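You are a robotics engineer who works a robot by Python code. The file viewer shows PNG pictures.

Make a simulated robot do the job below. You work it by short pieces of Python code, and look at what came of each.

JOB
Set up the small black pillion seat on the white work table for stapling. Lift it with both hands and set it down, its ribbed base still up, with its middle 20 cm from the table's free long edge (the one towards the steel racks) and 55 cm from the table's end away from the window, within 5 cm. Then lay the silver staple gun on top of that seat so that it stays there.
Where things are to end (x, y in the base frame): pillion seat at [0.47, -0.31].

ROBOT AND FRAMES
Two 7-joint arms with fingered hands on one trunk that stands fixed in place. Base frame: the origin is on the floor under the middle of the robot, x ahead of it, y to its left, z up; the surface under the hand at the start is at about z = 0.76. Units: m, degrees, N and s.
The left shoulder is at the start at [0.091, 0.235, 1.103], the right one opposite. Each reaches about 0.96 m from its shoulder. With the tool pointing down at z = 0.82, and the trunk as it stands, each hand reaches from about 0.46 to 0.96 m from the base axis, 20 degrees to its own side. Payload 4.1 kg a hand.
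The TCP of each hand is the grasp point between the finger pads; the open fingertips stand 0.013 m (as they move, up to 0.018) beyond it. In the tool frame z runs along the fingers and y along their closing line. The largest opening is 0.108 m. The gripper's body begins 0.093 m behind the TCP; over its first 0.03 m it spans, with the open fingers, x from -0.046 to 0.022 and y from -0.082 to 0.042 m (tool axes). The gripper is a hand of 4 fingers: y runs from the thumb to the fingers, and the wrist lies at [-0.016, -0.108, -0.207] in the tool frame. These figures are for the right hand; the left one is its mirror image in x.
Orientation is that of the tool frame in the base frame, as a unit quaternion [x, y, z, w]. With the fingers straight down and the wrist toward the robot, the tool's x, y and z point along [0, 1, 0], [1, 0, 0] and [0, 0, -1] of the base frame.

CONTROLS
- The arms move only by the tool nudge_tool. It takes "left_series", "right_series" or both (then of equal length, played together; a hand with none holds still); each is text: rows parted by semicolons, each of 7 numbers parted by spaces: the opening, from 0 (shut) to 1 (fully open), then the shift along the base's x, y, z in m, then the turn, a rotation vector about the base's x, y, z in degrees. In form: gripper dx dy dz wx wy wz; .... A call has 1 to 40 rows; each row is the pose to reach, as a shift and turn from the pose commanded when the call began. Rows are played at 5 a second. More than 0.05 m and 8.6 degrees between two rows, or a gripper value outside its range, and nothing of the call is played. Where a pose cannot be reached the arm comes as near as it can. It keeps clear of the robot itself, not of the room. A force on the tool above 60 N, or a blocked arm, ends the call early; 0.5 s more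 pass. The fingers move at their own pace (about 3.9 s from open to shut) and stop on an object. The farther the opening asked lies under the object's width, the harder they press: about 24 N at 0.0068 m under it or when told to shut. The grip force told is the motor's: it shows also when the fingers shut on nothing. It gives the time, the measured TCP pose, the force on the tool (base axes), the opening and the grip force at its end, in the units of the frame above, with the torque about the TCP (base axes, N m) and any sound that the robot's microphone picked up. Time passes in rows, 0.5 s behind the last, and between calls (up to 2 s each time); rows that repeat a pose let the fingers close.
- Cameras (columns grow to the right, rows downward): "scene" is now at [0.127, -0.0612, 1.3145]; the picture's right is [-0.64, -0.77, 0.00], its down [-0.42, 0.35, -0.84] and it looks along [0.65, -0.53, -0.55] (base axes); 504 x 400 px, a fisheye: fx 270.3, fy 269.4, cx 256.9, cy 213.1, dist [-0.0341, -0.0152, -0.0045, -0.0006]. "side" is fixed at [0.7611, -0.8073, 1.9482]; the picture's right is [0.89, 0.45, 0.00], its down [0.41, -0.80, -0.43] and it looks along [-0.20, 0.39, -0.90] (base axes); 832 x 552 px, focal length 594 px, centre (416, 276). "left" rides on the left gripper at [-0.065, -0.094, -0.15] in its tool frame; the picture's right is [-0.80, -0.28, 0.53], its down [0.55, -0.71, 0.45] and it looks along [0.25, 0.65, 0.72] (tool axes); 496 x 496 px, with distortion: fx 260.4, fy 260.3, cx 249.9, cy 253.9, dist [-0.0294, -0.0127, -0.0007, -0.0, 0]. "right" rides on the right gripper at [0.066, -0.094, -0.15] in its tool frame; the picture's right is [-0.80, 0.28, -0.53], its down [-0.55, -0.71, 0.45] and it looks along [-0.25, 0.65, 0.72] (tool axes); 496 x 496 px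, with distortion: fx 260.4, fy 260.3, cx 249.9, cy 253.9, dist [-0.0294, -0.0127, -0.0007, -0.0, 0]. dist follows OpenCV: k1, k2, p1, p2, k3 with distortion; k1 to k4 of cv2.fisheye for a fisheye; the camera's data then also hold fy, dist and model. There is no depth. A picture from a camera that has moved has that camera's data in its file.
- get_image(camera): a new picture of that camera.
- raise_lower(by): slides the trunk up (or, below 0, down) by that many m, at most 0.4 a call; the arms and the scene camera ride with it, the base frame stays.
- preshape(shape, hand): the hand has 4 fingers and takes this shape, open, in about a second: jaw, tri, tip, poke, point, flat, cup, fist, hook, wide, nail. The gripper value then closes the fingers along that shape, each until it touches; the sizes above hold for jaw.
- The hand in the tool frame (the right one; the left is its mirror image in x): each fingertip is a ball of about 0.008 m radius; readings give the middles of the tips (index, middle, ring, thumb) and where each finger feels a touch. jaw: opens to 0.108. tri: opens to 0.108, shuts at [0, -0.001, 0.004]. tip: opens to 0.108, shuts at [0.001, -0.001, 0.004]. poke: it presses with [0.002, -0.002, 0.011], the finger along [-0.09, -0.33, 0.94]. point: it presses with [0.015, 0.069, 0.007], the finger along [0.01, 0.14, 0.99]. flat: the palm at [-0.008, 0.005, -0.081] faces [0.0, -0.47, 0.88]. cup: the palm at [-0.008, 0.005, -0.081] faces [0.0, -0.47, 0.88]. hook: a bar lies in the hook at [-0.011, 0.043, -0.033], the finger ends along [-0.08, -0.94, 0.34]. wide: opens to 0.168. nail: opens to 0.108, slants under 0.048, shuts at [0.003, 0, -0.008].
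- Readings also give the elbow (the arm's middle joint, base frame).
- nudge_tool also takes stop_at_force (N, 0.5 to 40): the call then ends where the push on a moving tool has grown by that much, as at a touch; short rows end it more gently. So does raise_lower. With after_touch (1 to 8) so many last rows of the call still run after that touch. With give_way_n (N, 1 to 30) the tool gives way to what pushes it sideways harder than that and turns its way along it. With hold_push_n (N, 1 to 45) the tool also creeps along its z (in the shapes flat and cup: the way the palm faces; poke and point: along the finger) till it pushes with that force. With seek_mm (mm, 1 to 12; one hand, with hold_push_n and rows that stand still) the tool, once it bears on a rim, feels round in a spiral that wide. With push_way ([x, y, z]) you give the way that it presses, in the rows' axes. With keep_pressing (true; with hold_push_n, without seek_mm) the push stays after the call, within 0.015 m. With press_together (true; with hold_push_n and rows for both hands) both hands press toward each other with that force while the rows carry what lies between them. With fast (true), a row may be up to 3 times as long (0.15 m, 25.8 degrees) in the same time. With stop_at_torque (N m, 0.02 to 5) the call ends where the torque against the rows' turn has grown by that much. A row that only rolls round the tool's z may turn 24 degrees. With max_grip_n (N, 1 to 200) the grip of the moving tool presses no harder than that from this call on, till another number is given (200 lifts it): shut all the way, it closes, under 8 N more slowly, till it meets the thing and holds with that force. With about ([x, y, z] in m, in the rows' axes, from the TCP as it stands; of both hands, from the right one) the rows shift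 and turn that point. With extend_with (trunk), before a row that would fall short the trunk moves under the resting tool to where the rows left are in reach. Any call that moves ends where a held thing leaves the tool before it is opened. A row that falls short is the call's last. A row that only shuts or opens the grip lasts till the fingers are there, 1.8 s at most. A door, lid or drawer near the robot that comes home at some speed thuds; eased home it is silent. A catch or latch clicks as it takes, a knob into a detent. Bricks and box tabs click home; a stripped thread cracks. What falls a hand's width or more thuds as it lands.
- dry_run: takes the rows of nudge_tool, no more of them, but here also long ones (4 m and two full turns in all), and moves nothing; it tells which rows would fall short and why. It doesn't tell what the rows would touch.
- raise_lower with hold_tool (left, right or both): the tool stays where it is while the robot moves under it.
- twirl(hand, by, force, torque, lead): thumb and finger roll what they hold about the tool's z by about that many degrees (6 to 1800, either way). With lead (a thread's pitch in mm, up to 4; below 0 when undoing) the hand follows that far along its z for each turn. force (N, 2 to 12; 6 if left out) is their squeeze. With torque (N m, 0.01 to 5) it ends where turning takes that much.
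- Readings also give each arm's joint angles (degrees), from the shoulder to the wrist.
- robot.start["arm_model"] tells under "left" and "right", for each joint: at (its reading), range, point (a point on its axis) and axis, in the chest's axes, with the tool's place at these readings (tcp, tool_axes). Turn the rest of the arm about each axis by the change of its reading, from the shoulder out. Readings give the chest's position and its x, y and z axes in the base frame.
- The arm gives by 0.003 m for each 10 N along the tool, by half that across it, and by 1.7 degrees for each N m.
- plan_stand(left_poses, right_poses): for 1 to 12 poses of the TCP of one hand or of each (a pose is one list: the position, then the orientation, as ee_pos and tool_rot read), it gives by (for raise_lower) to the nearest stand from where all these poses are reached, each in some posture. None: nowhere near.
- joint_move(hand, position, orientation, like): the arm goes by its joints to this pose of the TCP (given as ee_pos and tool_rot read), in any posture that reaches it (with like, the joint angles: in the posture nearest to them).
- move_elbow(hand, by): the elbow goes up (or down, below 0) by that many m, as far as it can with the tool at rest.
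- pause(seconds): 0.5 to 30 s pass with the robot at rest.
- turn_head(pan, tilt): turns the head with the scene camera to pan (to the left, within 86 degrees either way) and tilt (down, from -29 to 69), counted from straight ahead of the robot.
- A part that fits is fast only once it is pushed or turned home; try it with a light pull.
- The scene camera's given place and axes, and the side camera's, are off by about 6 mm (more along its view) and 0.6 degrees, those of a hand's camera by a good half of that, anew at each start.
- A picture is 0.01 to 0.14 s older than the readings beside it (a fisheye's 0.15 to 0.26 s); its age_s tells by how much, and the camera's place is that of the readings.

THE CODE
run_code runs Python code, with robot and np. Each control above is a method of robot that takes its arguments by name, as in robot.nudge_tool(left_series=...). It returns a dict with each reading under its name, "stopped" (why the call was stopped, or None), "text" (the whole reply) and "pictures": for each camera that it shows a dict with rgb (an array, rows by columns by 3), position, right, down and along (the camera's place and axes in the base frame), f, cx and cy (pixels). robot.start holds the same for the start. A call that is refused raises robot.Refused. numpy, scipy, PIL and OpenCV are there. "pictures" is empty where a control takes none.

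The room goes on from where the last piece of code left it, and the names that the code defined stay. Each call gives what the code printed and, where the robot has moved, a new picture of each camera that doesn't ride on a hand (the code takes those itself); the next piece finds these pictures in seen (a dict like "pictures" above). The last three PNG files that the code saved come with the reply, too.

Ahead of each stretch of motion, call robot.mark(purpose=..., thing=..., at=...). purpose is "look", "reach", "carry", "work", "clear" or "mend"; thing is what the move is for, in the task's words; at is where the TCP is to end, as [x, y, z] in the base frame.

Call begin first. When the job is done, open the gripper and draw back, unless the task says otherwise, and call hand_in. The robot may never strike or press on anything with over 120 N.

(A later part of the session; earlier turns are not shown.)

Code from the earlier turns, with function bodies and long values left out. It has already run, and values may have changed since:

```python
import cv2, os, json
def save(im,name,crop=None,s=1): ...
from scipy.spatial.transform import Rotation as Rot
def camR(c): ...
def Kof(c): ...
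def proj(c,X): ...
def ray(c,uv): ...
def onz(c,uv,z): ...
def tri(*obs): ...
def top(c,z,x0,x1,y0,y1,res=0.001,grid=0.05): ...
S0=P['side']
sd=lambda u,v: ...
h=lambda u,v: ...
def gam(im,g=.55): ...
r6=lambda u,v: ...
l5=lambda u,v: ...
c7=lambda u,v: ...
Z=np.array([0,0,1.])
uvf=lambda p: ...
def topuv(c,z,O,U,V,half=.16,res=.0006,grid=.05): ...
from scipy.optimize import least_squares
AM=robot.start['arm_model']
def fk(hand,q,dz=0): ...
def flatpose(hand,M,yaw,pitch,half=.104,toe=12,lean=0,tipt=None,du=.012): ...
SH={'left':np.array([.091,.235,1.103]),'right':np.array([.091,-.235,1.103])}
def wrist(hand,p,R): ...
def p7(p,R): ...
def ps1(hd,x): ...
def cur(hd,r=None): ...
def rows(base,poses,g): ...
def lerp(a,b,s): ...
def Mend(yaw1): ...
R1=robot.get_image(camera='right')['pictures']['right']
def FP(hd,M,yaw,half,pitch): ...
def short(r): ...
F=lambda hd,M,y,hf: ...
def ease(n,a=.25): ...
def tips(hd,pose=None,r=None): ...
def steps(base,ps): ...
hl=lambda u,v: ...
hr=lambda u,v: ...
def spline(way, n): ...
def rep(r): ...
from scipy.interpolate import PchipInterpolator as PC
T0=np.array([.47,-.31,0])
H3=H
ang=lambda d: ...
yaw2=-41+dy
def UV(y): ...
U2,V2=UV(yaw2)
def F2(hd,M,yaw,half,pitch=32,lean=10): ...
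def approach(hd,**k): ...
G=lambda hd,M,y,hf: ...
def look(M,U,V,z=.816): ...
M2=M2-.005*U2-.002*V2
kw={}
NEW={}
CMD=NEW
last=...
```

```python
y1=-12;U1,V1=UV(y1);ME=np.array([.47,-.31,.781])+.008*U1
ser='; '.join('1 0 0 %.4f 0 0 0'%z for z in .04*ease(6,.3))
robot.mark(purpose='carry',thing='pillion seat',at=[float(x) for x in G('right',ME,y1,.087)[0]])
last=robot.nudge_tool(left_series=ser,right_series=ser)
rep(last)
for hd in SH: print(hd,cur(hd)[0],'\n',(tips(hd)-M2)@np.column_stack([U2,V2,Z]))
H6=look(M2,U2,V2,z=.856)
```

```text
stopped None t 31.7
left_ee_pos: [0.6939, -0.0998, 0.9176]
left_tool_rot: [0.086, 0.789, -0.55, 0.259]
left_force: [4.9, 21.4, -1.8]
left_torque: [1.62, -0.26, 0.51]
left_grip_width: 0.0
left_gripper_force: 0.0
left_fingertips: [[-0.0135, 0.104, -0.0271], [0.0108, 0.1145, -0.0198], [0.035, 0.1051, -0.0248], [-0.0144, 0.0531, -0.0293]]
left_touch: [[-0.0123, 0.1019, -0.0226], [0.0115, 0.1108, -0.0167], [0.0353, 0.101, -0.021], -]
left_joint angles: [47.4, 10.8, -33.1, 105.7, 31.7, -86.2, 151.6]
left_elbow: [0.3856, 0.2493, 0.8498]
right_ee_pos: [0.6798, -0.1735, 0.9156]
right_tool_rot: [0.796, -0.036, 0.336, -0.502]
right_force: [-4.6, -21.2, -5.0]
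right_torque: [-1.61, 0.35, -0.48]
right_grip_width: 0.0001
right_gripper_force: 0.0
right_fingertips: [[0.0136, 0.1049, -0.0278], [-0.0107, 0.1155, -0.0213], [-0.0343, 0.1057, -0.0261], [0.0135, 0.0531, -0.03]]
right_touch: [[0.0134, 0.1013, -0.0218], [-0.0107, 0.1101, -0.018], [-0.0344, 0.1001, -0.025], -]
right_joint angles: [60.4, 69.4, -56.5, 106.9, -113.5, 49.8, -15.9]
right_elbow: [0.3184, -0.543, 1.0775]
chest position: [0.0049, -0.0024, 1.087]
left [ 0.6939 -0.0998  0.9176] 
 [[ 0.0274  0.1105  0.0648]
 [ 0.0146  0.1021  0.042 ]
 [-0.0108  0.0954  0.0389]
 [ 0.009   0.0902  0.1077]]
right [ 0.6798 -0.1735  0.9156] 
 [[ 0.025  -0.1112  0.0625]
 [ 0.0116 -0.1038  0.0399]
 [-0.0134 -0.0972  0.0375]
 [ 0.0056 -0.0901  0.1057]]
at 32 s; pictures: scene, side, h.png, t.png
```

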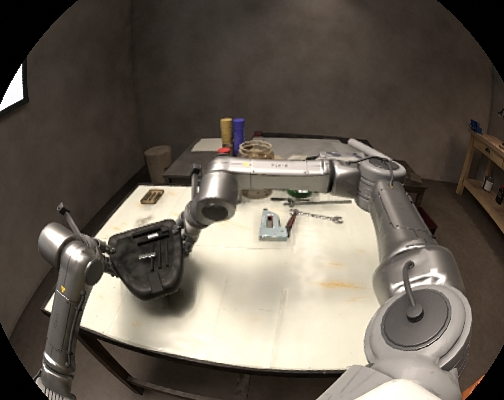

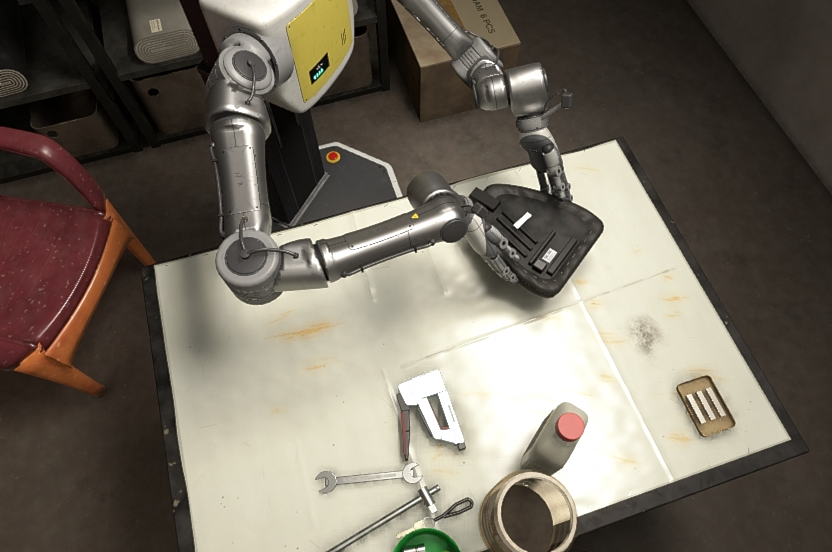

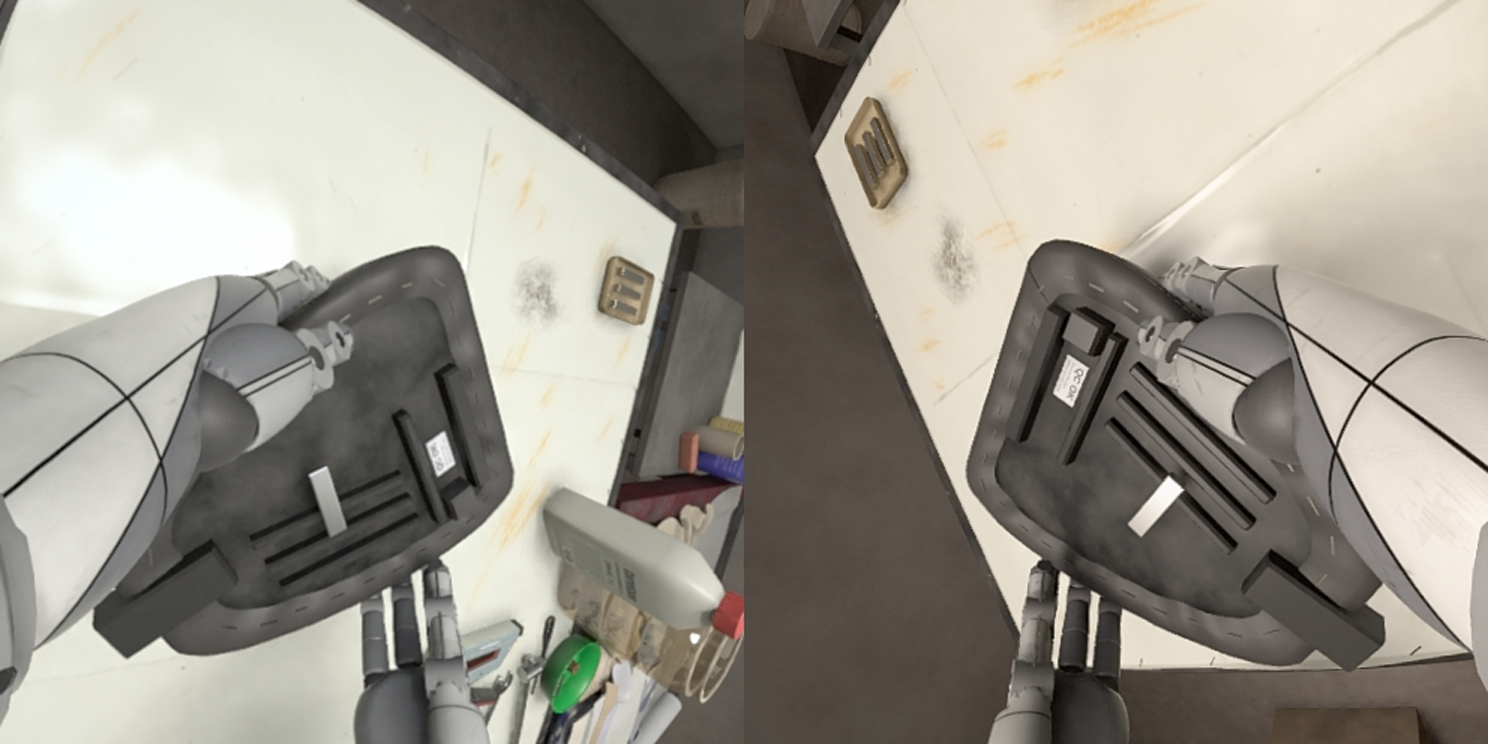

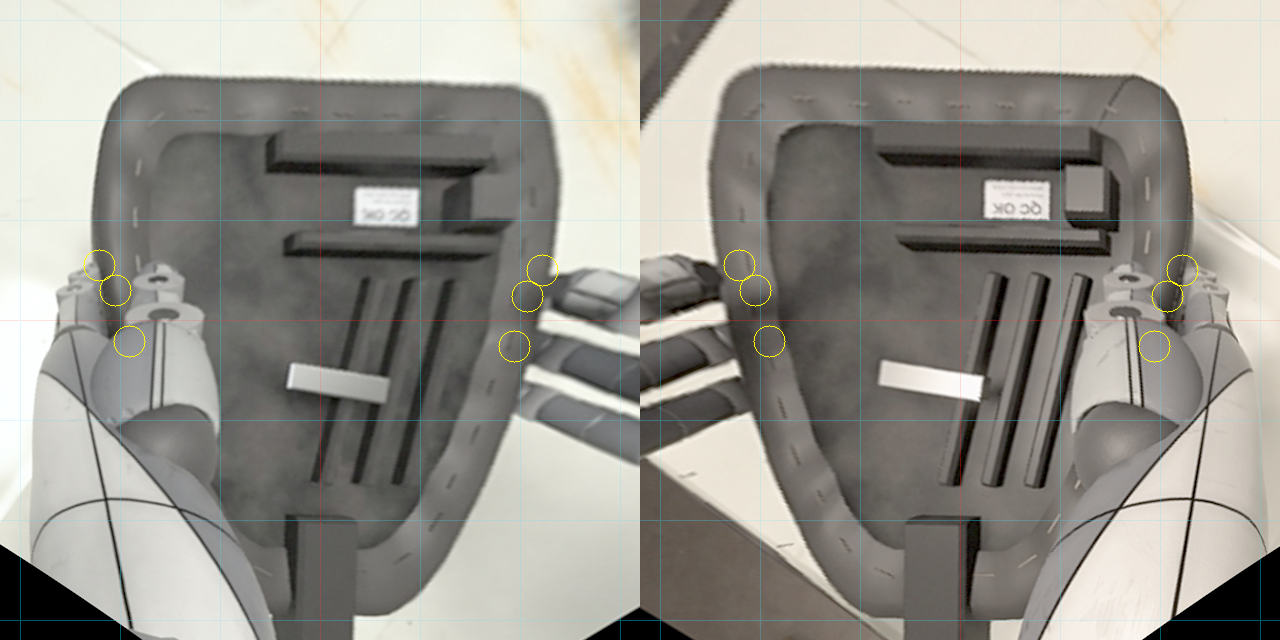

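```python
Mc=M2+Z*.04+.002*U2
def carry_ser(turn,extra=0):
    D=ME-Mc;D=D+extra*D/np.linalg.norm(D)
    s=list(ease(20,.3))+[1]*4
    zz=PC([0,5,12,19,22,24],[0,.012,.012,-.016,-.035,-.043])(np.arange(1,25))
    return '; '.join('1 %.4f %.4f %.4f 0 0 %.2f'%(D[0]*a,D[1]*a,z,turn*a) for a,z in zip(s,zz))
ab=[float(x) for x in Mc-cur('right')[0]]
for turn in (0,-4,-8,-12):
    for ex in (0,.02,.035):
        ser=carry_ser(turn,ex);print(turn,ex,short(robot.dry_run(left_series=ser,right_series=ser,about=ab)))
```

```text
0 0 ['every row is in reach']
0 0.02 ["left hand would fall short: row 18, 19, 20, 21, 22, 23, 24 (row 18: the arm would meet the robot's body; short by 0.007 m and 0.0 degrees; another pos"]
0 0.035 ["left hand would fall short: row 17, 18, 19, 20, 21, 22, 23, 24 (row 17: the arm would meet the robot's body; short by 0.013 m and 0.0 degrees; another"]
-4 0 ['every row is in reach']
-4 0.02 ['every row is in reach']
-4 0.035 ['every row is in reach']
-8 0 ['every row is in reach']
-8 0.02 ['every row is in reach']
-8 0.035 ['every row is in reach']
-12 0 ['every row is in reach']
-12 0.02 ['every row is in reach']
-12 0.035 ['every row is in reach']
at 32 s; pictures: scene, side
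```

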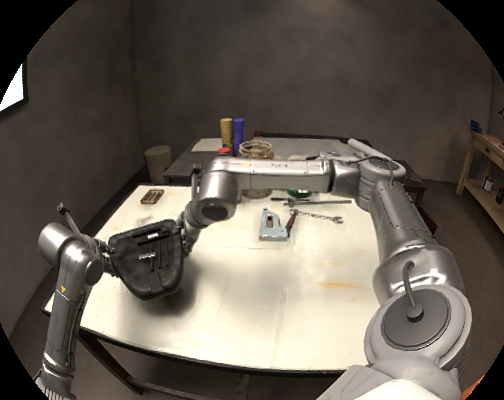

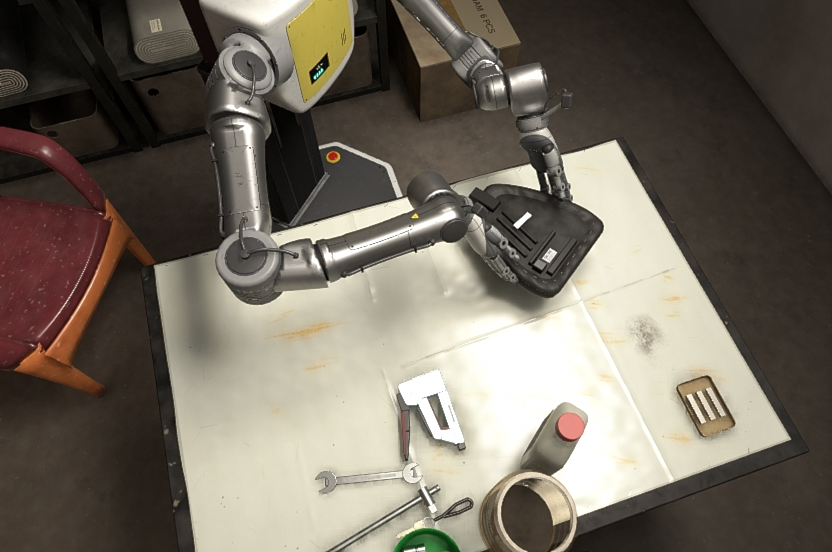

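```python
ser=carry_ser(-7);y1=yaw2-7;U1,V1=UV(y1)
last=robot.nudge_tool(left_series=ser,right_series=ser,about=ab)
rep(last)
for hd in SH: print(hd,cur(hd)[0],'\n',(tips(hd)-ME)@np.column_stack([U1,V1,Z]))
H7=look(T0,U1,V1)
```

```text
stopped None t 37.0
left_ee_pos: [0.4752, -0.2723, 0.8769]
left_tool_rot: [0.135, 0.784, -0.563, 0.226]
left_force: [8.1, 22.5, -0.4]
left_torque: [1.66, -0.56, 0.56]
left_grip_width: 0.0
left_gripper_force: 0.0
left_fingertips: [[-0.0135, 0.104, -0.0271], [0.0105, 0.1138, -0.0204], [0.0348, 0.1049, -0.0266], [-0.0144, 0.0531, -0.0293]]
left_touch: [[-0.0127, 0.1019, -0.0229], [0.0105, 0.1112, -0.016], [0.0348, 0.1017, -0.0209], -]
left_joint angles: [43.4, -2.6, -61.6, 115.4, 14.1, -91.1, 172.8]
left_elbow: [0.3386, 0.1617, 0.8153]
right_ee_pos: [0.4533, -0.3454, 0.8736]
right_tool_rot: [0.794, -0.085, 0.365, -0.479]
right_force: [-8.4, -22.3, -2.4]
right_torque: [-1.78, 0.63, -0.49]
right_grip_width: 0.1036
right_gripper_force: 0.0
right_fingertips: [[0.013, 0.1032, -0.0257], [-0.0104, 0.1128, -0.0212], [-0.035, 0.1045, -0.0251], [0.0135, 0.0531, -0.03]]
right_touch: [[0.0132, 0.1013, -0.0222], [-0.0112, 0.1092, -0.0179], [-0.0338, 0.0994, -0.0245], -]
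right_joint angles: [35.9, 113.2, -60.3, 137.1, -131.9, 20.2, 7.5]
right_elbow: [0.0871, -0.5987, 1.2234]
chest position: [0.003, -0.0031, 1.0872]
left [ 0.4752 -0.2723  0.8769] 
 [[ 0.0225  0.1103  0.0245]
 [ 0.0095  0.1023  0.0026]
 [-0.0163  0.0968 -0.0008]
 [ 0.0041  0.0897  0.0673]]
right [ 0.4533 -0.3454  0.8736] 
 [[ 0.0212 -0.1108  0.0213]
 [ 0.0073 -0.105   0.0005]
 [-0.0176 -0.098  -0.0039]
 [ 0.0021 -0.0922  0.0639]]
at 37 s; pictures: scene, side, h.png, t.png
```

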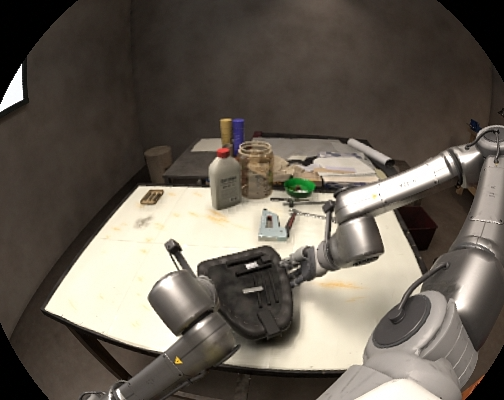

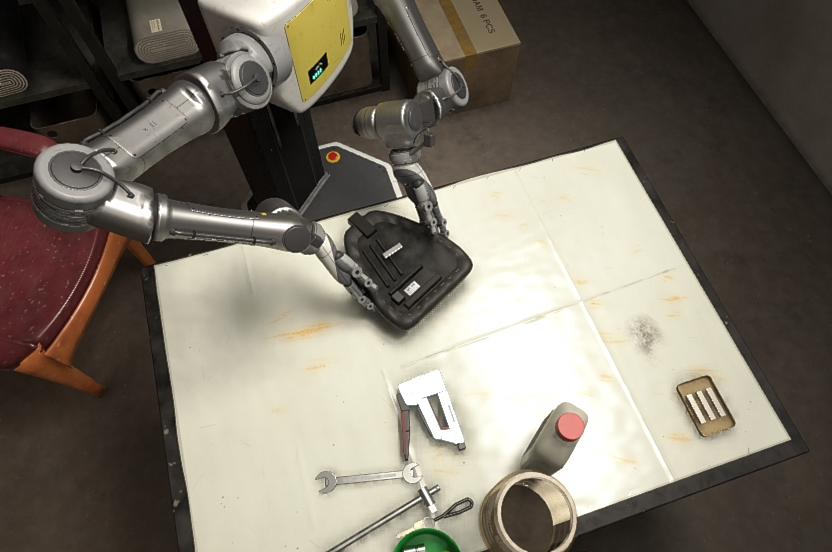

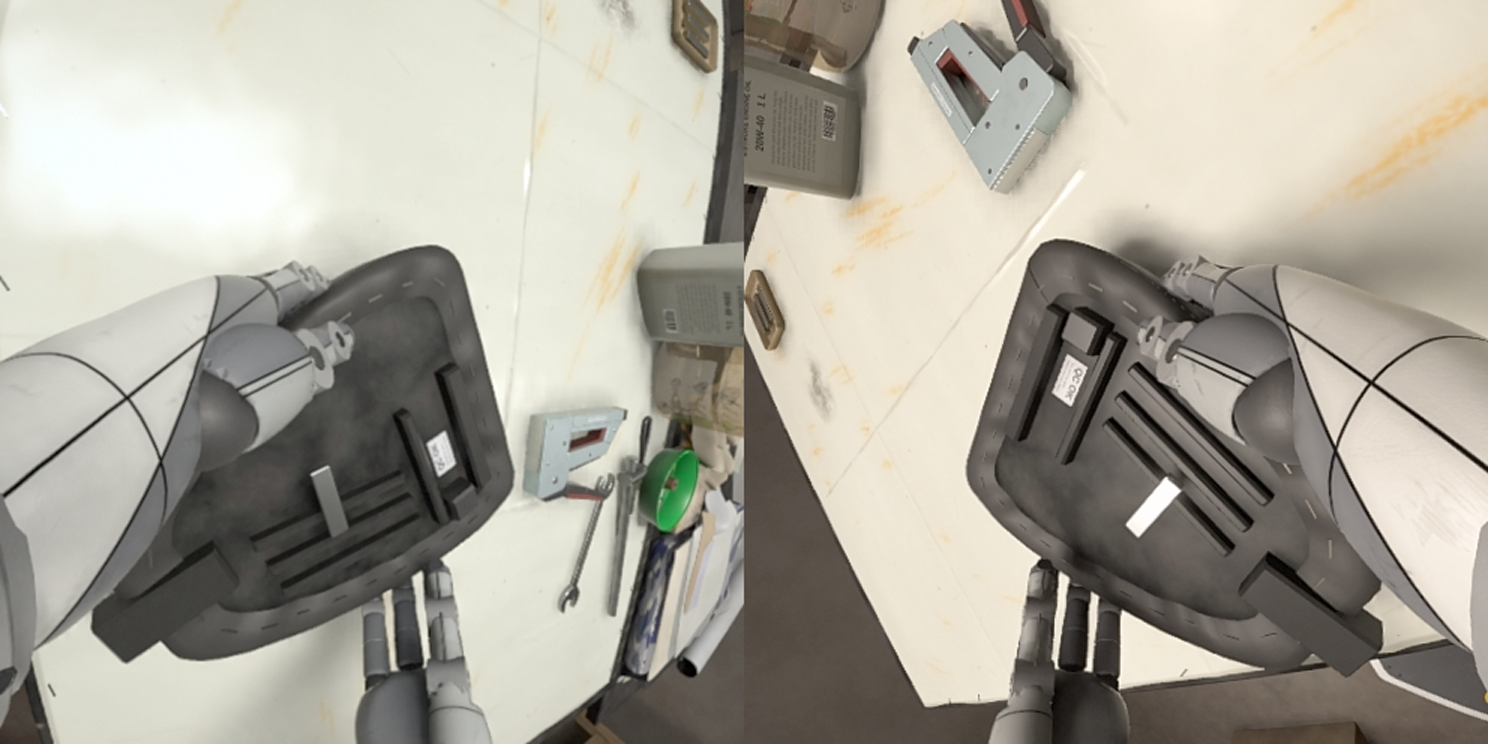

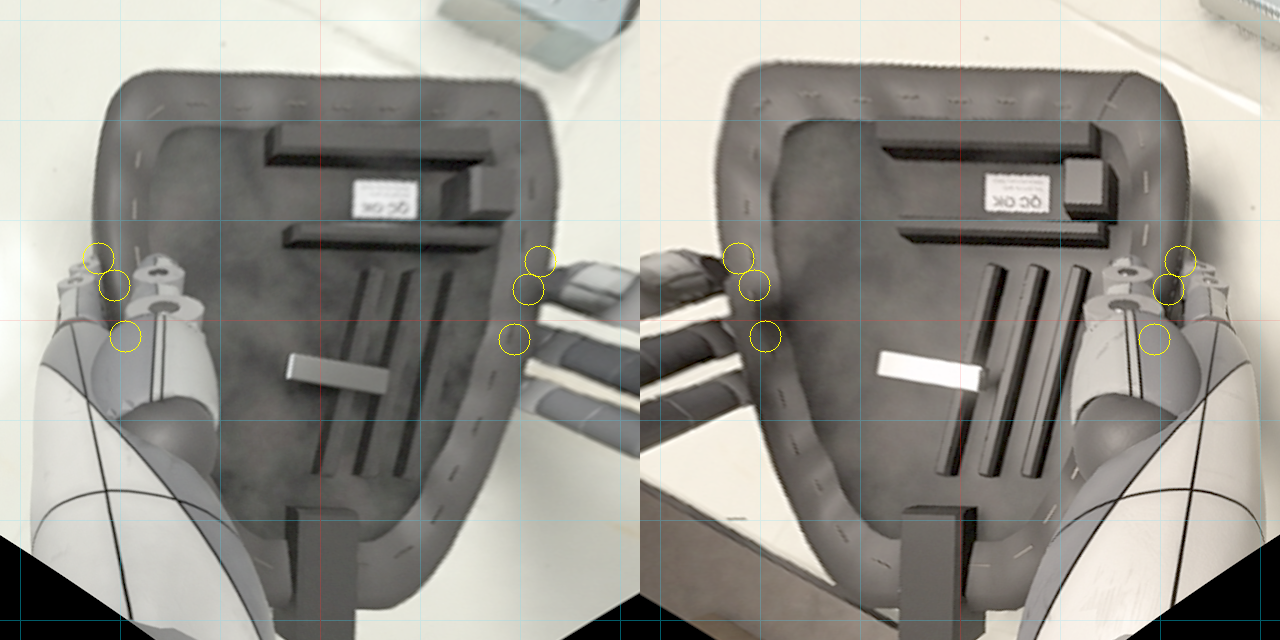

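```python
S7=seen['side']
g8=lambda u,v:(370+(u+.5)/8-.5,355+(v+.5)/8-.5);r8=lambda u,v:(235+(u+.5)/8-.5,245+(v+.5)/8-.5)
print('pivot',tri((H7['left'],hl(554,480)),(H7['right'],hr(1023.5,83)),(R1,r8(359,486)),(H3['right'],hr(1048,48))))
print('rivet',tri((H7['right'],hr(988,125)),(R1,r8(315,337)),(H3['right'],hr(1008,90))))
print('corner',tri((H7['left'],hl(546,414)),(H7['right'],hr(989,187)),(R1,r8(178,263)),(S0,g8(546,110))))
GO=np.array([.655,-.55,0]);gy=-42;GU,GV=UV(gy)
ims=[topuv(c,.783,GO,GU,GV,half=.12,res=.00045,grid=.02) for c in (S7,H7['right'],H7['left'],R1)]
save(np.vstack([np.hstack(ims[:2]),np.hstack(ims[2:])]),'t.png')
save(gam(H7['right']['rgb'],.8),'r.png',crop=(90,0,240,140),s=6)
save(gam(H7['left']['rgb'],.8),'l.png',crop=(335,255,435,350),s=9)
```

```text
pivot (array([ 0.6124, -0.5487,  0.7806]), [[1.2, 0.1], [1.5, 1.7], [1.3, 0.0], [1.2, 2.4]])
rivet (array([ 0.6425, -0.5208,  0.7856]), [[0.4, 1.5], [1.3, 0.1], [0.7, 1.2]])
corner (array([ 0.642 , -0.4741,  0.7803]), [[0.8, 2.7], [1.2, 4.5], [0.0, -0.8], [0.3, 1.6]])
at 37 s; pictures: t.png, r.png, l.png
```

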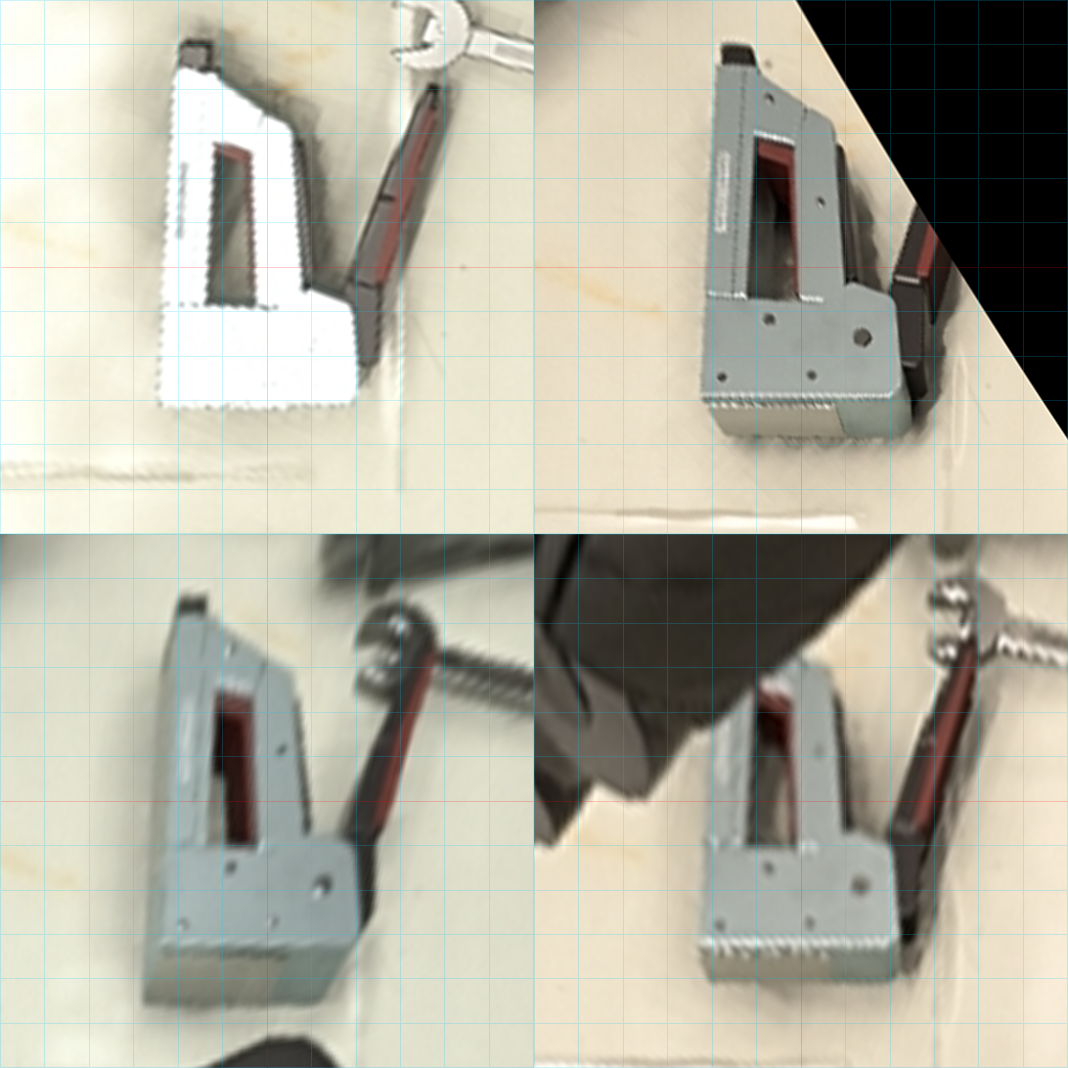

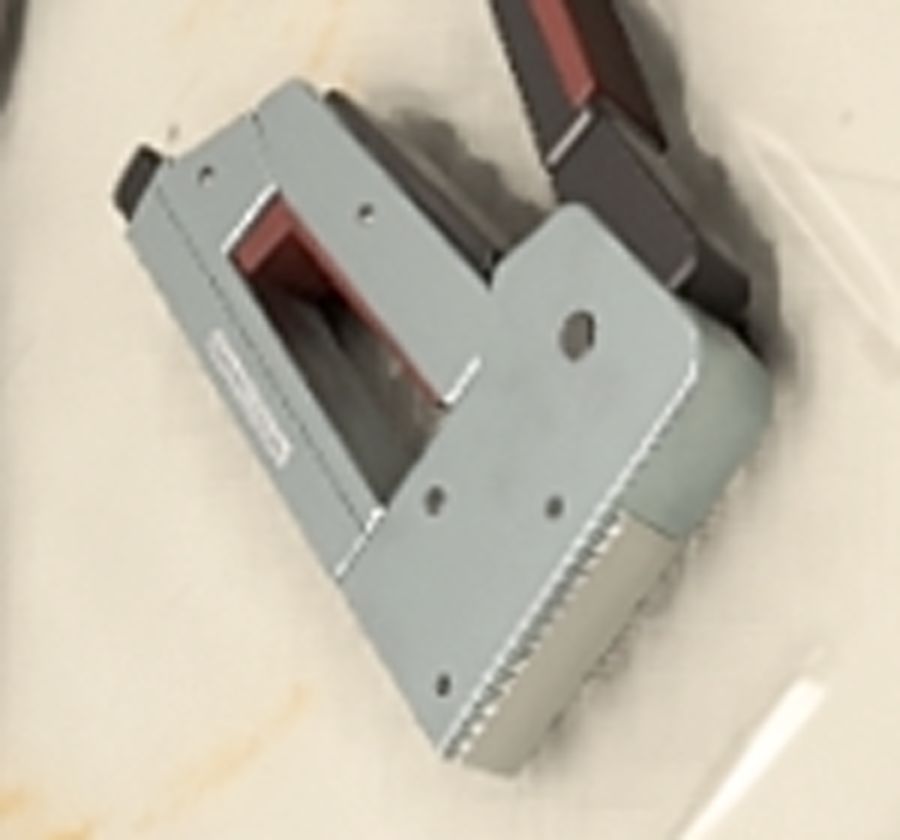

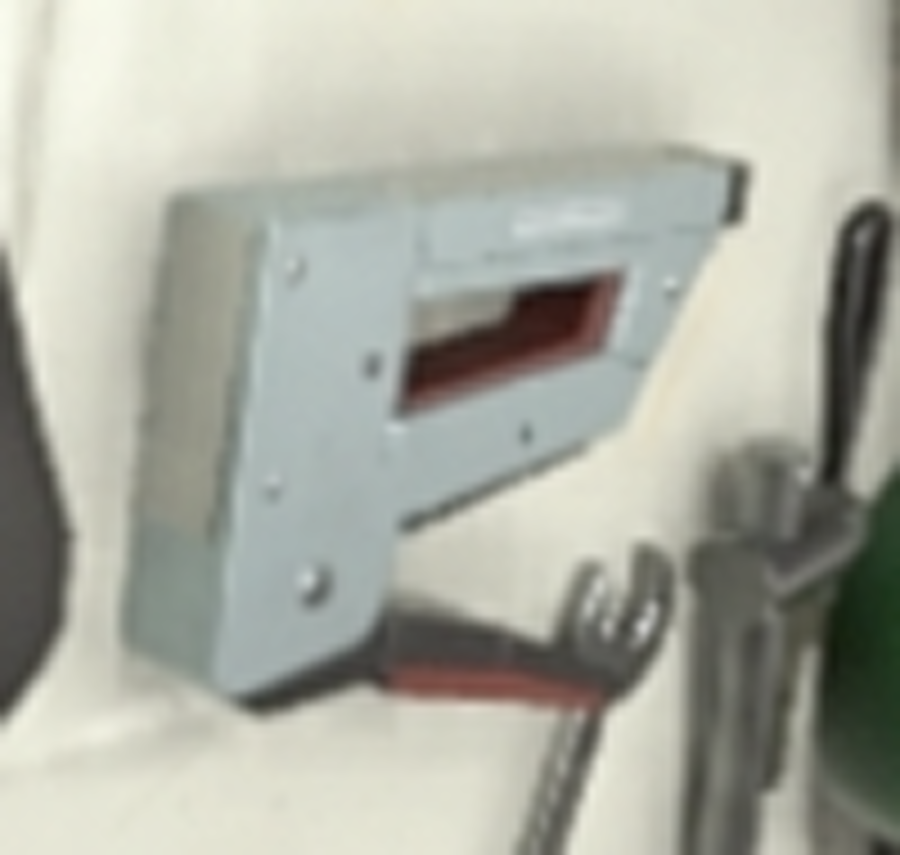

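```python
I3=np.eye(3);z3=np.zeros(3)
def down(yawy):
    y=UV(yawy)[0];z=-Z;return np.column_stack([np.cross(y,z),y,z])
relL=spline([(z3,I3),(V1*.06,I3),(V1*.07+Z*.01,I3),(V1*.12+Z*.11,I3),(V1*.27+Z*.13,I3)],15)
relR=spline([(z3,I3),(-V1*.06,I3),(-V1*.07+Z*.01,I3),(-V1*.085+Z*.08+U1*.01,I3),(-V1*.10+Z*.11+U1*.04,I3)],15)
print(np.array([[a[0]@V1,a[0][2],b[0]@V1,b[0][2]] for a,b in zip(relL,relR)]),steps((z3,I3),relL))
kw=dict(left_series=rows((z3,I3),relL,1),right_series=rows((z3,I3),relR,1))
print(robot.dry_run(**kw)['text'])
base=G('right',ME-Z*.003,y1,.0705)
mid=(base[0]+relR[-1][0],base[1])
GP=GO+.016*GU+.011*GV+Z*.781;RG=down(53)
print(Rot.from_matrix(RG@mid[1].T).as_rotvec(degrees=True))
ps=[(base[0]+x[0],base[1]) for x in relR[::2]]+[lerp(mid,(GP+Z*.06,RG),s) for s in np.linspace(.1,1,10)]+[(GP,RG),(GP+Z*.11,RG),(np.array([.49,-.31,.89]),down(81)),(np.array([.49,-.31,.85]),down(81)),(np.array([.49,-.33,.99]),down(81))]
print(robot.dry_run(right_series=rows(base,ps,1))['text'])
```

```text
[[ 0.0028  0.     -0.0028  0.    ]
 [ 0.0107  0.0002 -0.0107  0.0002]
 [ 0.0226  0.001  -0.0224  0.0009]
 [ 0.037   0.004  -0.036   0.0033]
 [ 0.0511  0.01   -0.0479  0.008 ]
 [ 0.0649  0.0193 -0.0574  0.0152]
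 [ 0.0798  0.0319 -0.0653  0.0249]
 [ 0.0972  0.0475 -0.072   0.0369]
 [ 0.1183  0.0651 -0.0779  0.0507]
 [ 0.1443  0.0838 -0.0834  0.0658]
 [ 0.1764  0.102  -0.0887  0.0813]
 [ 0.2125  0.1168 -0.0936  0.0949]
 [ 0.2429  0.1252 -0.0972  0.1038]
 [ 0.263   0.129  -0.0993  0.1085]
 [ 0.27    0.13   -0.1     0.11  ]] (np.float64(0.0390170397359247), np.float64(0.0))
every row is in reach
left fingertips at the last pose, as now bent (base frame): [[0.598, 0.032, 0.932], [0.583, 0.028, 0.911], [0.557, 0.029, 0.908], [0.575, 0.021, 0.977]]
right fingertips at the last pose, as now bent (base frame): [[0.485, -0.515, 0.911], [0.474, -0.504, 0.89], [0.452, -0.491, 0.887], [0.471, -0.494, 0.956]]
[-82.9819 -59.239  123.8881]
right hand would fall short: row 15, 16, 17, 18, 19, 20, 21, 22, 23 (row 15: joint 1, 2 at its end (1 is at the shoulder); short by 0.022 m and 12.0 degrees; another posture of the arm reaches the last pose; with extend_with the robot looks for a place from which the rows are in reach)
right fingertips at the last pose, as now bent (base frame): [[0.489, -0.23, 1.017], [0.515, -0.224, 1.012], [0.537, -0.236, 1.016], [0.48, -0.28, 1.021]]
at 37 s; pictures: scene, side
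```

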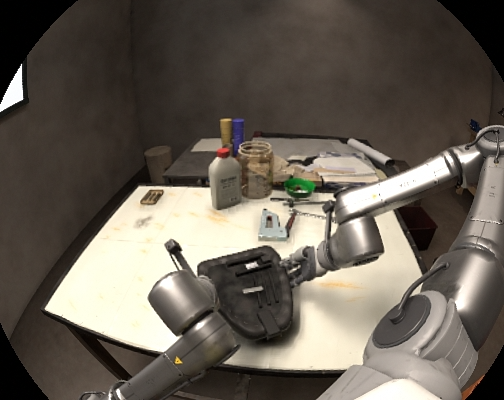

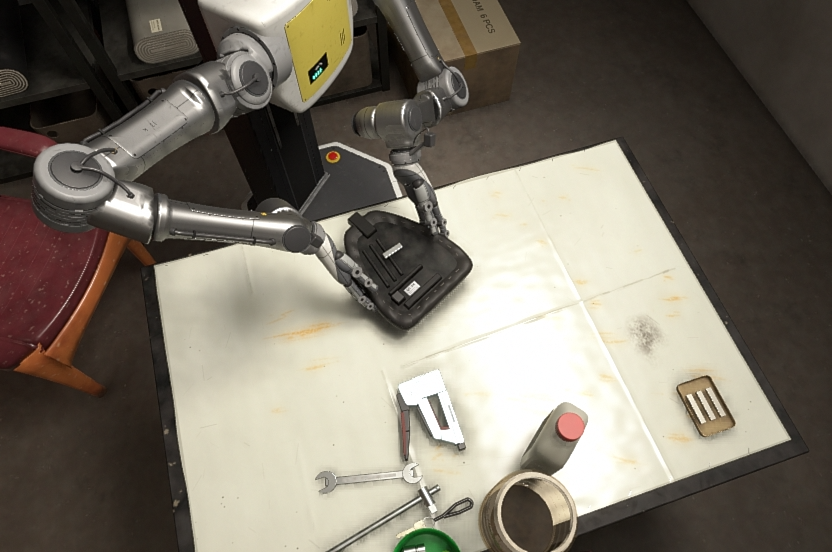

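```python
def ik(hd,pose,q0,w=1e-4):
    lo,hi=np.array(AM[hd]['range']).T
    def f(q):
        p,R,_=fk(hd,q)
        return np.r_[(p-pose[0])*10,Rot.from_matrix(R@pose[1].T).as_rotvec()*2,w*(q-q0)]
    s=least_squares(f,np.clip(q0,lo+.1,hi-.1),bounds=(lo,hi),max_nfev=60)
    return s.x,np.linalg.norm(s.fun[:6])
rng=np.random.default_rng(0);lo,hi=np.array(AM['right']['range']).T
def sols(pose,n=25):
    out=[]
    for i in range(n):
        q,e=ik('right',pose,rng.uniform(lo,hi))
        if e<.01: out.append(q)
    for q in sorted(out,key=lambda q:(q[5]>0,q[1])): print(np.round(q).astype(int),np.round(fk('right',q)[2][3],2))
print('grasp');sols((GP,RG));print('place81');sols((np.array([.49,-.31,.85]),down(81)))
```

```text
grasp
[  73   29   93   39  -33 -101 -102] [ 0.44 -0.37  1.03]
[  83   35  127   34  -69  -89 -109] [ 0.44 -0.39  1.08]
[  86   39  147   33  -90  -83 -109] [ 0.44 -0.4   1.11]
[ 42  44  13  59  62 -98 -63] [ 0.33 -0.48  0.92]
[ 41  48   6  59  70 -94 -61] [ 0.32 -0.49  0.93]
[ 40  51  -1  60  77 -90 -59] [ 0.31 -0.51  0.94]
[ 41  58 -15  60  90 -82 -58] [ 0.3  -0.53  0.97]
[  90   58 -147   41 -160  -62  -99] [ 0.39 -0.47  1.15]
[  89   60 -143   42 -164  -61  -98] [ 0.39 -0.48  1.15]
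[  89   60 -143   42 -164  -61  -98] [ 0.39 -0.48  1.15]
[  89   60 -143   42 -164  -61  -98] [ 0.39 -0.48  1.15]
[  89   60 -143   42 -164  -61  -98] [ 0.39 -0.48  1.15]
[ 50  69 -46  60 114 -67 -62] [ 0.3  -0.55  1.04]
[ 75  27 116  58 126 101  53] [ 0.45 -0.36  1.02]
[  45   43   35   37 -138   98   92] [ 0.34 -0.48  0.94]
[  44   45   28   36 -131   96   93] [ 0.34 -0.48  0.94]
[ 45  59 -25  33 -79  80  97] [ 0.31 -0.53  0.99]
[  81   69 -138   50   15   57   71] [ 0.34 -0.53  1.13]
[ 60  70 -86  40 -28  64  88] [ 0.31 -0.55  1.06]
[ 61  70 -91  41 -24  63  87] [ 0.31 -0.55  1.07]
place81
[ 42  87 -43 125 113 -56 -41] [ 0.2 -0.6  1.1]
[ 102   89 -115  123  132  -37  -57] [ 0.23 -0.57  1.23]
[ 75  92 -84 125 122 -44 -48] [ 0.22 -0.59  1.18]
[120  12 147 125  84  84   0] [ 0.43 -0.16  1.28]
[120  12 147 125  84  84   0] [ 0.43 -0.16  1.28]
[120  12 147 125  84  84   0] [ 0.43 -0.16  1.28]
[  24   37   14  102 -102  115  125] [ 0.25 -0.46  0.83]
[ 23  44   8 101 -96 107 126] [ 0.24 -0.49  0.85]
[ 23  62 -10 101 -81  86 126] [ 0.22 -0.56  0.94]
[ 24  65 -14 102 -79  82 125] [ 0.21 -0.57  0.96]
[ 49  87 -62 105 -55  55 112] [ 0.21 -0.6   1.11]
[ 57  89 -73 105 -51  51 109] [ 0.22 -0.6   1.13]
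[  95   89 -123  108  -32   39   93] [ 0.24 -0.57  1.21]
[  95   89 -123  108  -33   39   93] [ 0.24 -0.57  1.21]
[ 69  90 -89 106 -46  47 105] [ 0.22 -0.59  1.16]
at 37 s; pictures: none, as the robot has not moved
```

```python
robot.mark(purpose='clear',thing='pillion seat',at=[float(x) for x in mid[0]])
last=robot.nudge_tool(**kw);rep(last)
robot.mark(purpose='reach',thing='staple gun',at=[float(x) for x in GP])
last=robot.preshape(shape='jaw',hand='right')
q0=np.array(last['right_joint angles']);print(q0,cur('right')[0],mid[0])
PRE=(GP+Z*.04,RG)
q1,e=ik('right',PRE,np.array([55,70,-65,45,-48,68,92.]));print(q1,e)
c=cur('right');f0=fk('right',q0)
ps=[]
for s in ease(32,.2):
    p,R,pts=fk('right',q0+(q1-q0)*s)
    ps.append((p+(1-s)*(c[0]-f0[0]),Rot.from_rotvec((1-s)*Rot.from_matrix(c[1]@f0[1].T).as_rotvec()).as_matrix()@R))
print(steps(c,ps))
for x in ps[::2]: print(x[0],tips('right',x)[:,2].min().round(3),wrist('right',*x))
print(short(robot.dry_run(right_series=rows(c,ps+[(GP,RG),(GP+Z*.11,RG),(np.array([.49,-.31,.89]),down(81)),(np.array([.49,-.31,.85]),down(81)),(np.array([.49,-.33,.99]),down(81))],1))))
```

```text
stopped None t 40.4
left_ee_pos: [0.5438, -0.0241, 1.0077]
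left_tool_rot: [0.135, 0.768, -0.589, 0.214]
left_force: [-0.9, -0.1, -0.4]
left_torque: [-0.01, 0.01, -0.03]
left_grip_width: 0.1041
left_gripper_force: 0.0
left_fingertips: [[-0.0135, 0.104, -0.0271], [0.0123, 0.1114, -0.0166], [0.0348, 0.1049, -0.0266], [-0.0144, 0.0531, -0.0293]]
left_joint angles: [45.0, 23.5, -24.8, 138.2, 52.7, -100.8, 162.7]
left_elbow: [0.3764, 0.3408, 0.8623]
right_ee_pos: [0.4669, -0.4397, 0.9882]
right_tool_rot: [0.775, -0.081, 0.365, -0.509]
right_force: [1.0, 0.5, -1.1]
right_torque: [0.01, -0.01, -0.01]
right_grip_width: 0.1036
right_gripper_force: 0.1
right_fingertips: [[0.013, 0.1032, -0.0257], [-0.0111, 0.1148, -0.0207], [-0.0354, 0.1055, -0.0256], [0.0135, 0.0531, -0.03]]
right_joint angles: [-2.9, 145.0, -35.1, 120.8, -132.8, -24.5, 25.7]
right_elbow: [0.1043, -0.4747, 1.3903]
chest position: [0.0044, -0.001, 1.0865]
[  -2.8  145.   -35.2  120.9 -132.7  -24.5   25.6] [ 0.4668 -0.4394  0.9881] [ 0.4714 -0.4357  0.986 ]
[ 55.5857  69.9219 -65.0335  39.2678 -45.6831  70.5769  95.6624] 5.149695514242776e-06
(np.float64(0.039109438879683434), np.float64(9.400283929611076))
[ 0.4689 -0.4421  0.9891] 0.916 [ 0.2947 -0.5328  1.1163]
[ 0.4849 -0.4638  0.9968] 0.924 [ 0.299  -0.541   1.1162]
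[ 0.5117 -0.5089  1.011 ] 0.937 [ 0.3078 -0.5571  1.1154]
[ 0.539  -0.5768  1.026 ] 0.951 [ 0.3215 -0.5806  1.1124]
[ 0.5547 -0.6471  1.0303] 0.956 [ 0.3377 -0.6048  1.107 ]
[ 0.5606 -0.7082  1.02  ] 0.949 [ 0.3558 -0.6273  1.0992]
[ 0.5615 -0.7552  0.9959] 0.932 [ 0.3762 -0.6472  1.0894]
[ 0.5621 -0.7845  0.9611] 0.9 [ 0.3993 -0.6639  1.0782]
[ 0.5658 -0.7945  0.9208] 0.863 [ 0.4253 -0.6766  1.0661]
[ 0.5745 -0.7853  0.8805] 0.83 [ 0.454  -0.6849  1.0542]
[ 0.5887 -0.7588  0.8454] 0.804 [ 0.4854 -0.6881  1.0432]
[ 0.6077 -0.718   0.82  ] 0.788 [ 0.519  -0.686   1.0342]
[ 0.63   -0.6664  0.8071] 0.786 [ 0.5541 -0.6783  1.0282]
[ 0.6518 -0.6127  0.8076] 0.796 [ 0.5872 -0.6663  1.026 ]
[ 0.6664 -0.5744  0.8147] 0.808 [ 0.6096 -0.6554  1.0268]
[ 0.6734 -0.555   0.8202] 0.816 [ 0.6207 -0.6492  1.0278]
['right hand would fall short: row 25, 26, 27, 28, 29, 30, 31, 32, 33, 34, 35 (row 25: joint 7 at its end (1 is at the shoulder); short by 0.011 m and 1']
at 41 s; pictures: scene, side
```

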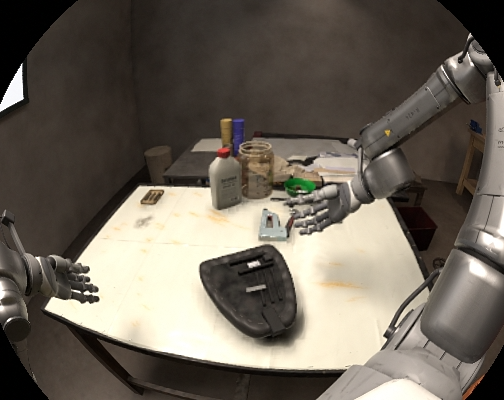

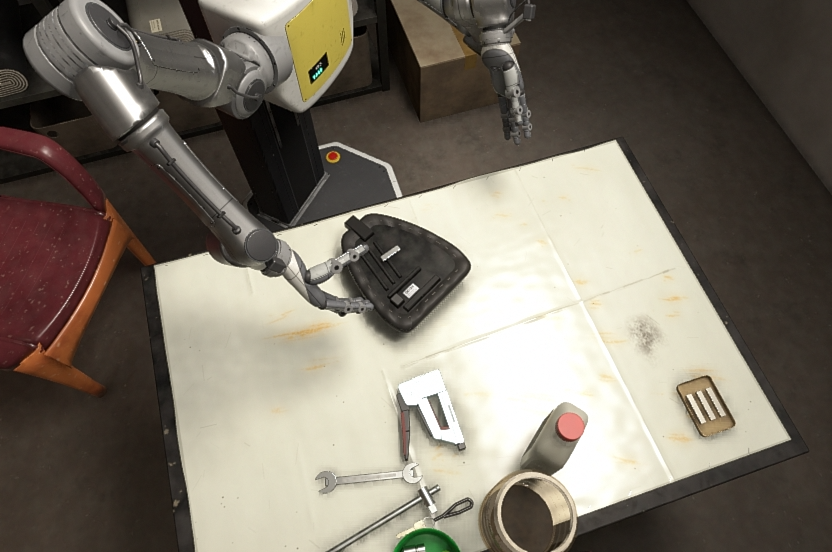

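```python
S8=seen['side'];HL8=robot.get_image(camera='left')['pictures']['left'];HR8=robot.get_image(camera='right')['pictures']['right']
axt=np.array([0,.606,.795]);wt=np.array([-.016,-.108,-.207])
PRE=(GP+Z*.045,RG)
def align(a,b):
    v=np.cross(a,b);n=np.linalg.norm(v)
    return Rot.from_rotvec(v/max(n,1e-9)*np.arctan2(n,a@b)).as_matrix()
def rollpath(c,e,s,bulge=z3,lift=.03,pk=.5):
    a0=c[1]@axt;a1=e[1]@axt
    rr=Rot.from_matrix((align(a0,a1)@c[1]).T@e[1]).as_rotvec()@axt
    if rr<0: rr+=2*np.pi
    b=np.sin(np.pi*s**(np.log(.5)/np.log(pk)))
    a=a0*(1-s)+a1*s+bulge*b*b;a/=np.linalg.norm(a)
    R=align(a0/np.linalg.norm(a0),a)@c[1]@Rot.from_rotvec(axt/np.linalg.norm(axt)*rr*s).as_matrix()
    return c[0]*(1-s)+e[0]*s+Z*lift*np.sin(np.pi*s),R
tail=[(GP,RG),(GP+Z*.11,RG),(np.array([.49,-.31,.89]),down(81)),(np.array([.49,-.31,.85]),down(81)),(np.array([.49,-.33,.99]),down(81))]
print(c[1]@axt,RG@axt)
for by in (0,-.2,-.4,-.6):
  for bz in (-.3,0,.3):
    ps=[rollpath(c,PRE,s,np.array([0,by,bz]),pk=.3) for s in ease(32,.2)]
    print(by,bz,np.round(steps(c,ps),3),short(robot.dry_run(right_series=rows(c,ps+tail,1))))
for s in (.3,.5,.7,1):
    x=rollpath(c,PRE,s)
    for seed in ([55,90,-65,90,-100,50,60],[30,75,-30,90,-100,70,80],[80,90,-110,90,-40,50,60]):
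        q,e=ik('right',x,np.array(seed,float))
        pp=np.array([fk('right',q0+(q-q0)*t)[0] for t in np.linspace(0,1,15)]);d=(pp[-1]-pp[0]);d/=np.linalg.norm(d)
        print(s,np.round(q),round(e,3),'dev',np.linalg.norm(np.cross(pp-pp[0],d),axis=1).max().round(3),'minz',pp[:,2].min().round(3))
```

```text
[ 0.6661  0.2958 -0.6841] [ 0.3647  0.484  -0.795 ]
0 -0.3 [0.013 7.942] ['right hand would fall short: row 10, 11, 12, 13, 14, 15, 16, 17, 18, 19, 20, 21, 22, 23, 24, 25, 26, 27, 28, 29, 30, 31, 32, 33, 34, 35, 36, 37 (row 1']
0 0 [0.013 7.854] ['right hand would fall short: row 19, 20, 21, 22, 23, 24, 25, 26, 27, 28, 29, 30, 31, 32, 33, 34, 35, 36, 37 (row 19: joint 2, 7 at its end (1 is at th']
0 0.3 [0.013 8.246] ['right hand would fall short: row 20, 21, 22, 23, 24, 25, 26, 27, 28, 29, 30, 31, 32, 33, 34, 35, 36, 37 (row 20: joint 2, 7 at its end (1 is at the sh']
-0.2 -0.3 [0.013 8.088] ['right hand would fall short: row 6, 7, 8, 9, 10, 11, 12, 13, 14, 15, 16, 17, 18, 19, 20, 21, 22, 23, 24, 25, 26, 27, 28, 29, 30, 31, 32, 33, 34, 35, 3']
-0.2 0 [0.013 7.871] ['right hand would fall short: row 18, 19, 20, 21, 22, 23, 24, 25, 26, 27, 28, 29, 30, 31, 32, 33, 34, 35, 36, 37 (row 18: joint 2, 7 at its end (1 is a']
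-0.2 0.3 [0.013 8.247] ['right hand would fall short: row 20, 21, 22, 23, 24, 25, 26, 27, 28, 29, 30, 31, 32, 33, 34, 35, 36, 37 (row 20: joint 2, 7 at its end (1 is at the sh']
-0.4 -0.3 [0.013 8.472] ['right hand would fall short: row 6, 7, 8, 9, 10, 11, 12, 13, 14, 15, 16, 17, 18, 19, 20, 21, 22, 23, 24, 25, 26, 27, 28, 29, 30, 31, 32, 33, 34, 35, 3']
-0.4 0 [0.013 8.405] ['right hand would fall short: row 25, 26, 27, 28, 29, 30, 31, 32, 33, 34, 35 (row 25: joint 1, 2 at its end (1 is at the shoulder); short by 0.003 m an']
-0.4 0.3 [0.013 8.762] ['right hand would fall short: row 27, 28, 29, 30, 31, 32, 33, 34, 35 (row 27: joint 7 at its end (1 is at the shoulder); short by 0.004 m and 106.0 deg']
-0.6 -0.3 [0.013 9.035] ['right hand would fall short: row 5, 6, 7, 8, 9, 10, 11, 12, 13, 14, 15, 16, 17, 26, 27, 28, 29, 30, 31, 32, 33, 34, 35 (row 5: joint 2, 5 at its end (']
-0.6 0 [0.013 9.311] ['right hand would fall short: row 27, 28, 29, 30, 31, 32, 33, 34, 35 (row 27: joint 7 at its end (1 is at the shoulder); short by 0.004 m and 106.0 deg']
-0.6 0.3 [ 0.013 10.131] ['right hand would fall short: row 27, 28, 29, 30, 31, 32, 33, 34, 35 (row 27: joint 7 at its end (1 is at the shoulder); short by 0.004 m and 106.0 deg']
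0.3 [ 74. 118. -99. 114. -40.  27. -30.] 0.0 dev 0.11 minz 0.962
0.3 [ 57. 118. -85. 115. -34.  25. -35.] 0.0 dev 0.092 minz 0.963
0.3 [  94.  118. -117.  113.  -47.   30.  -25.] 0.0 dev 0.132 minz 0.961
0.5 [ 47. 109. -69. 103. -39.  35.  11.] 0.0 dev 0.111 minz 0.937
0.5 [  5.  75.  12.  97. -83.  72.  36.] 0.0 dev 0.069 minz 0.937
0.5 [  82.  109. -106.  103.  -39.   34.   10.] 0.0 dev 0.142 minz 0.933
0.7 [ 40.  93. -51.  84. -49.  51.  55.] 0.0 dev 0.152 minz 0.899
0.7 [ 22.  76.  -9.  80. -76.  71.  66.] 0.0 dev 0.135 minz 0.899
0.7 [  79.   98. -103.   88.  -31.   42.   43.] 0.0 dev 0.178 minz 0.887
1 [ 52.  68. -52.  38. -57.  74.  98.] 0.0 dev 0.287 minz 0.819
1 [ 47.  61. -22.  36. -82.  83. 100.] 0.0 dev 0.309 minz 0.826
1 [  73.   74. -109.   46.  -12.   61.   86.] 0.0 dev 0.286 minz 0.765
at 41 s; pictures: scene, side
```

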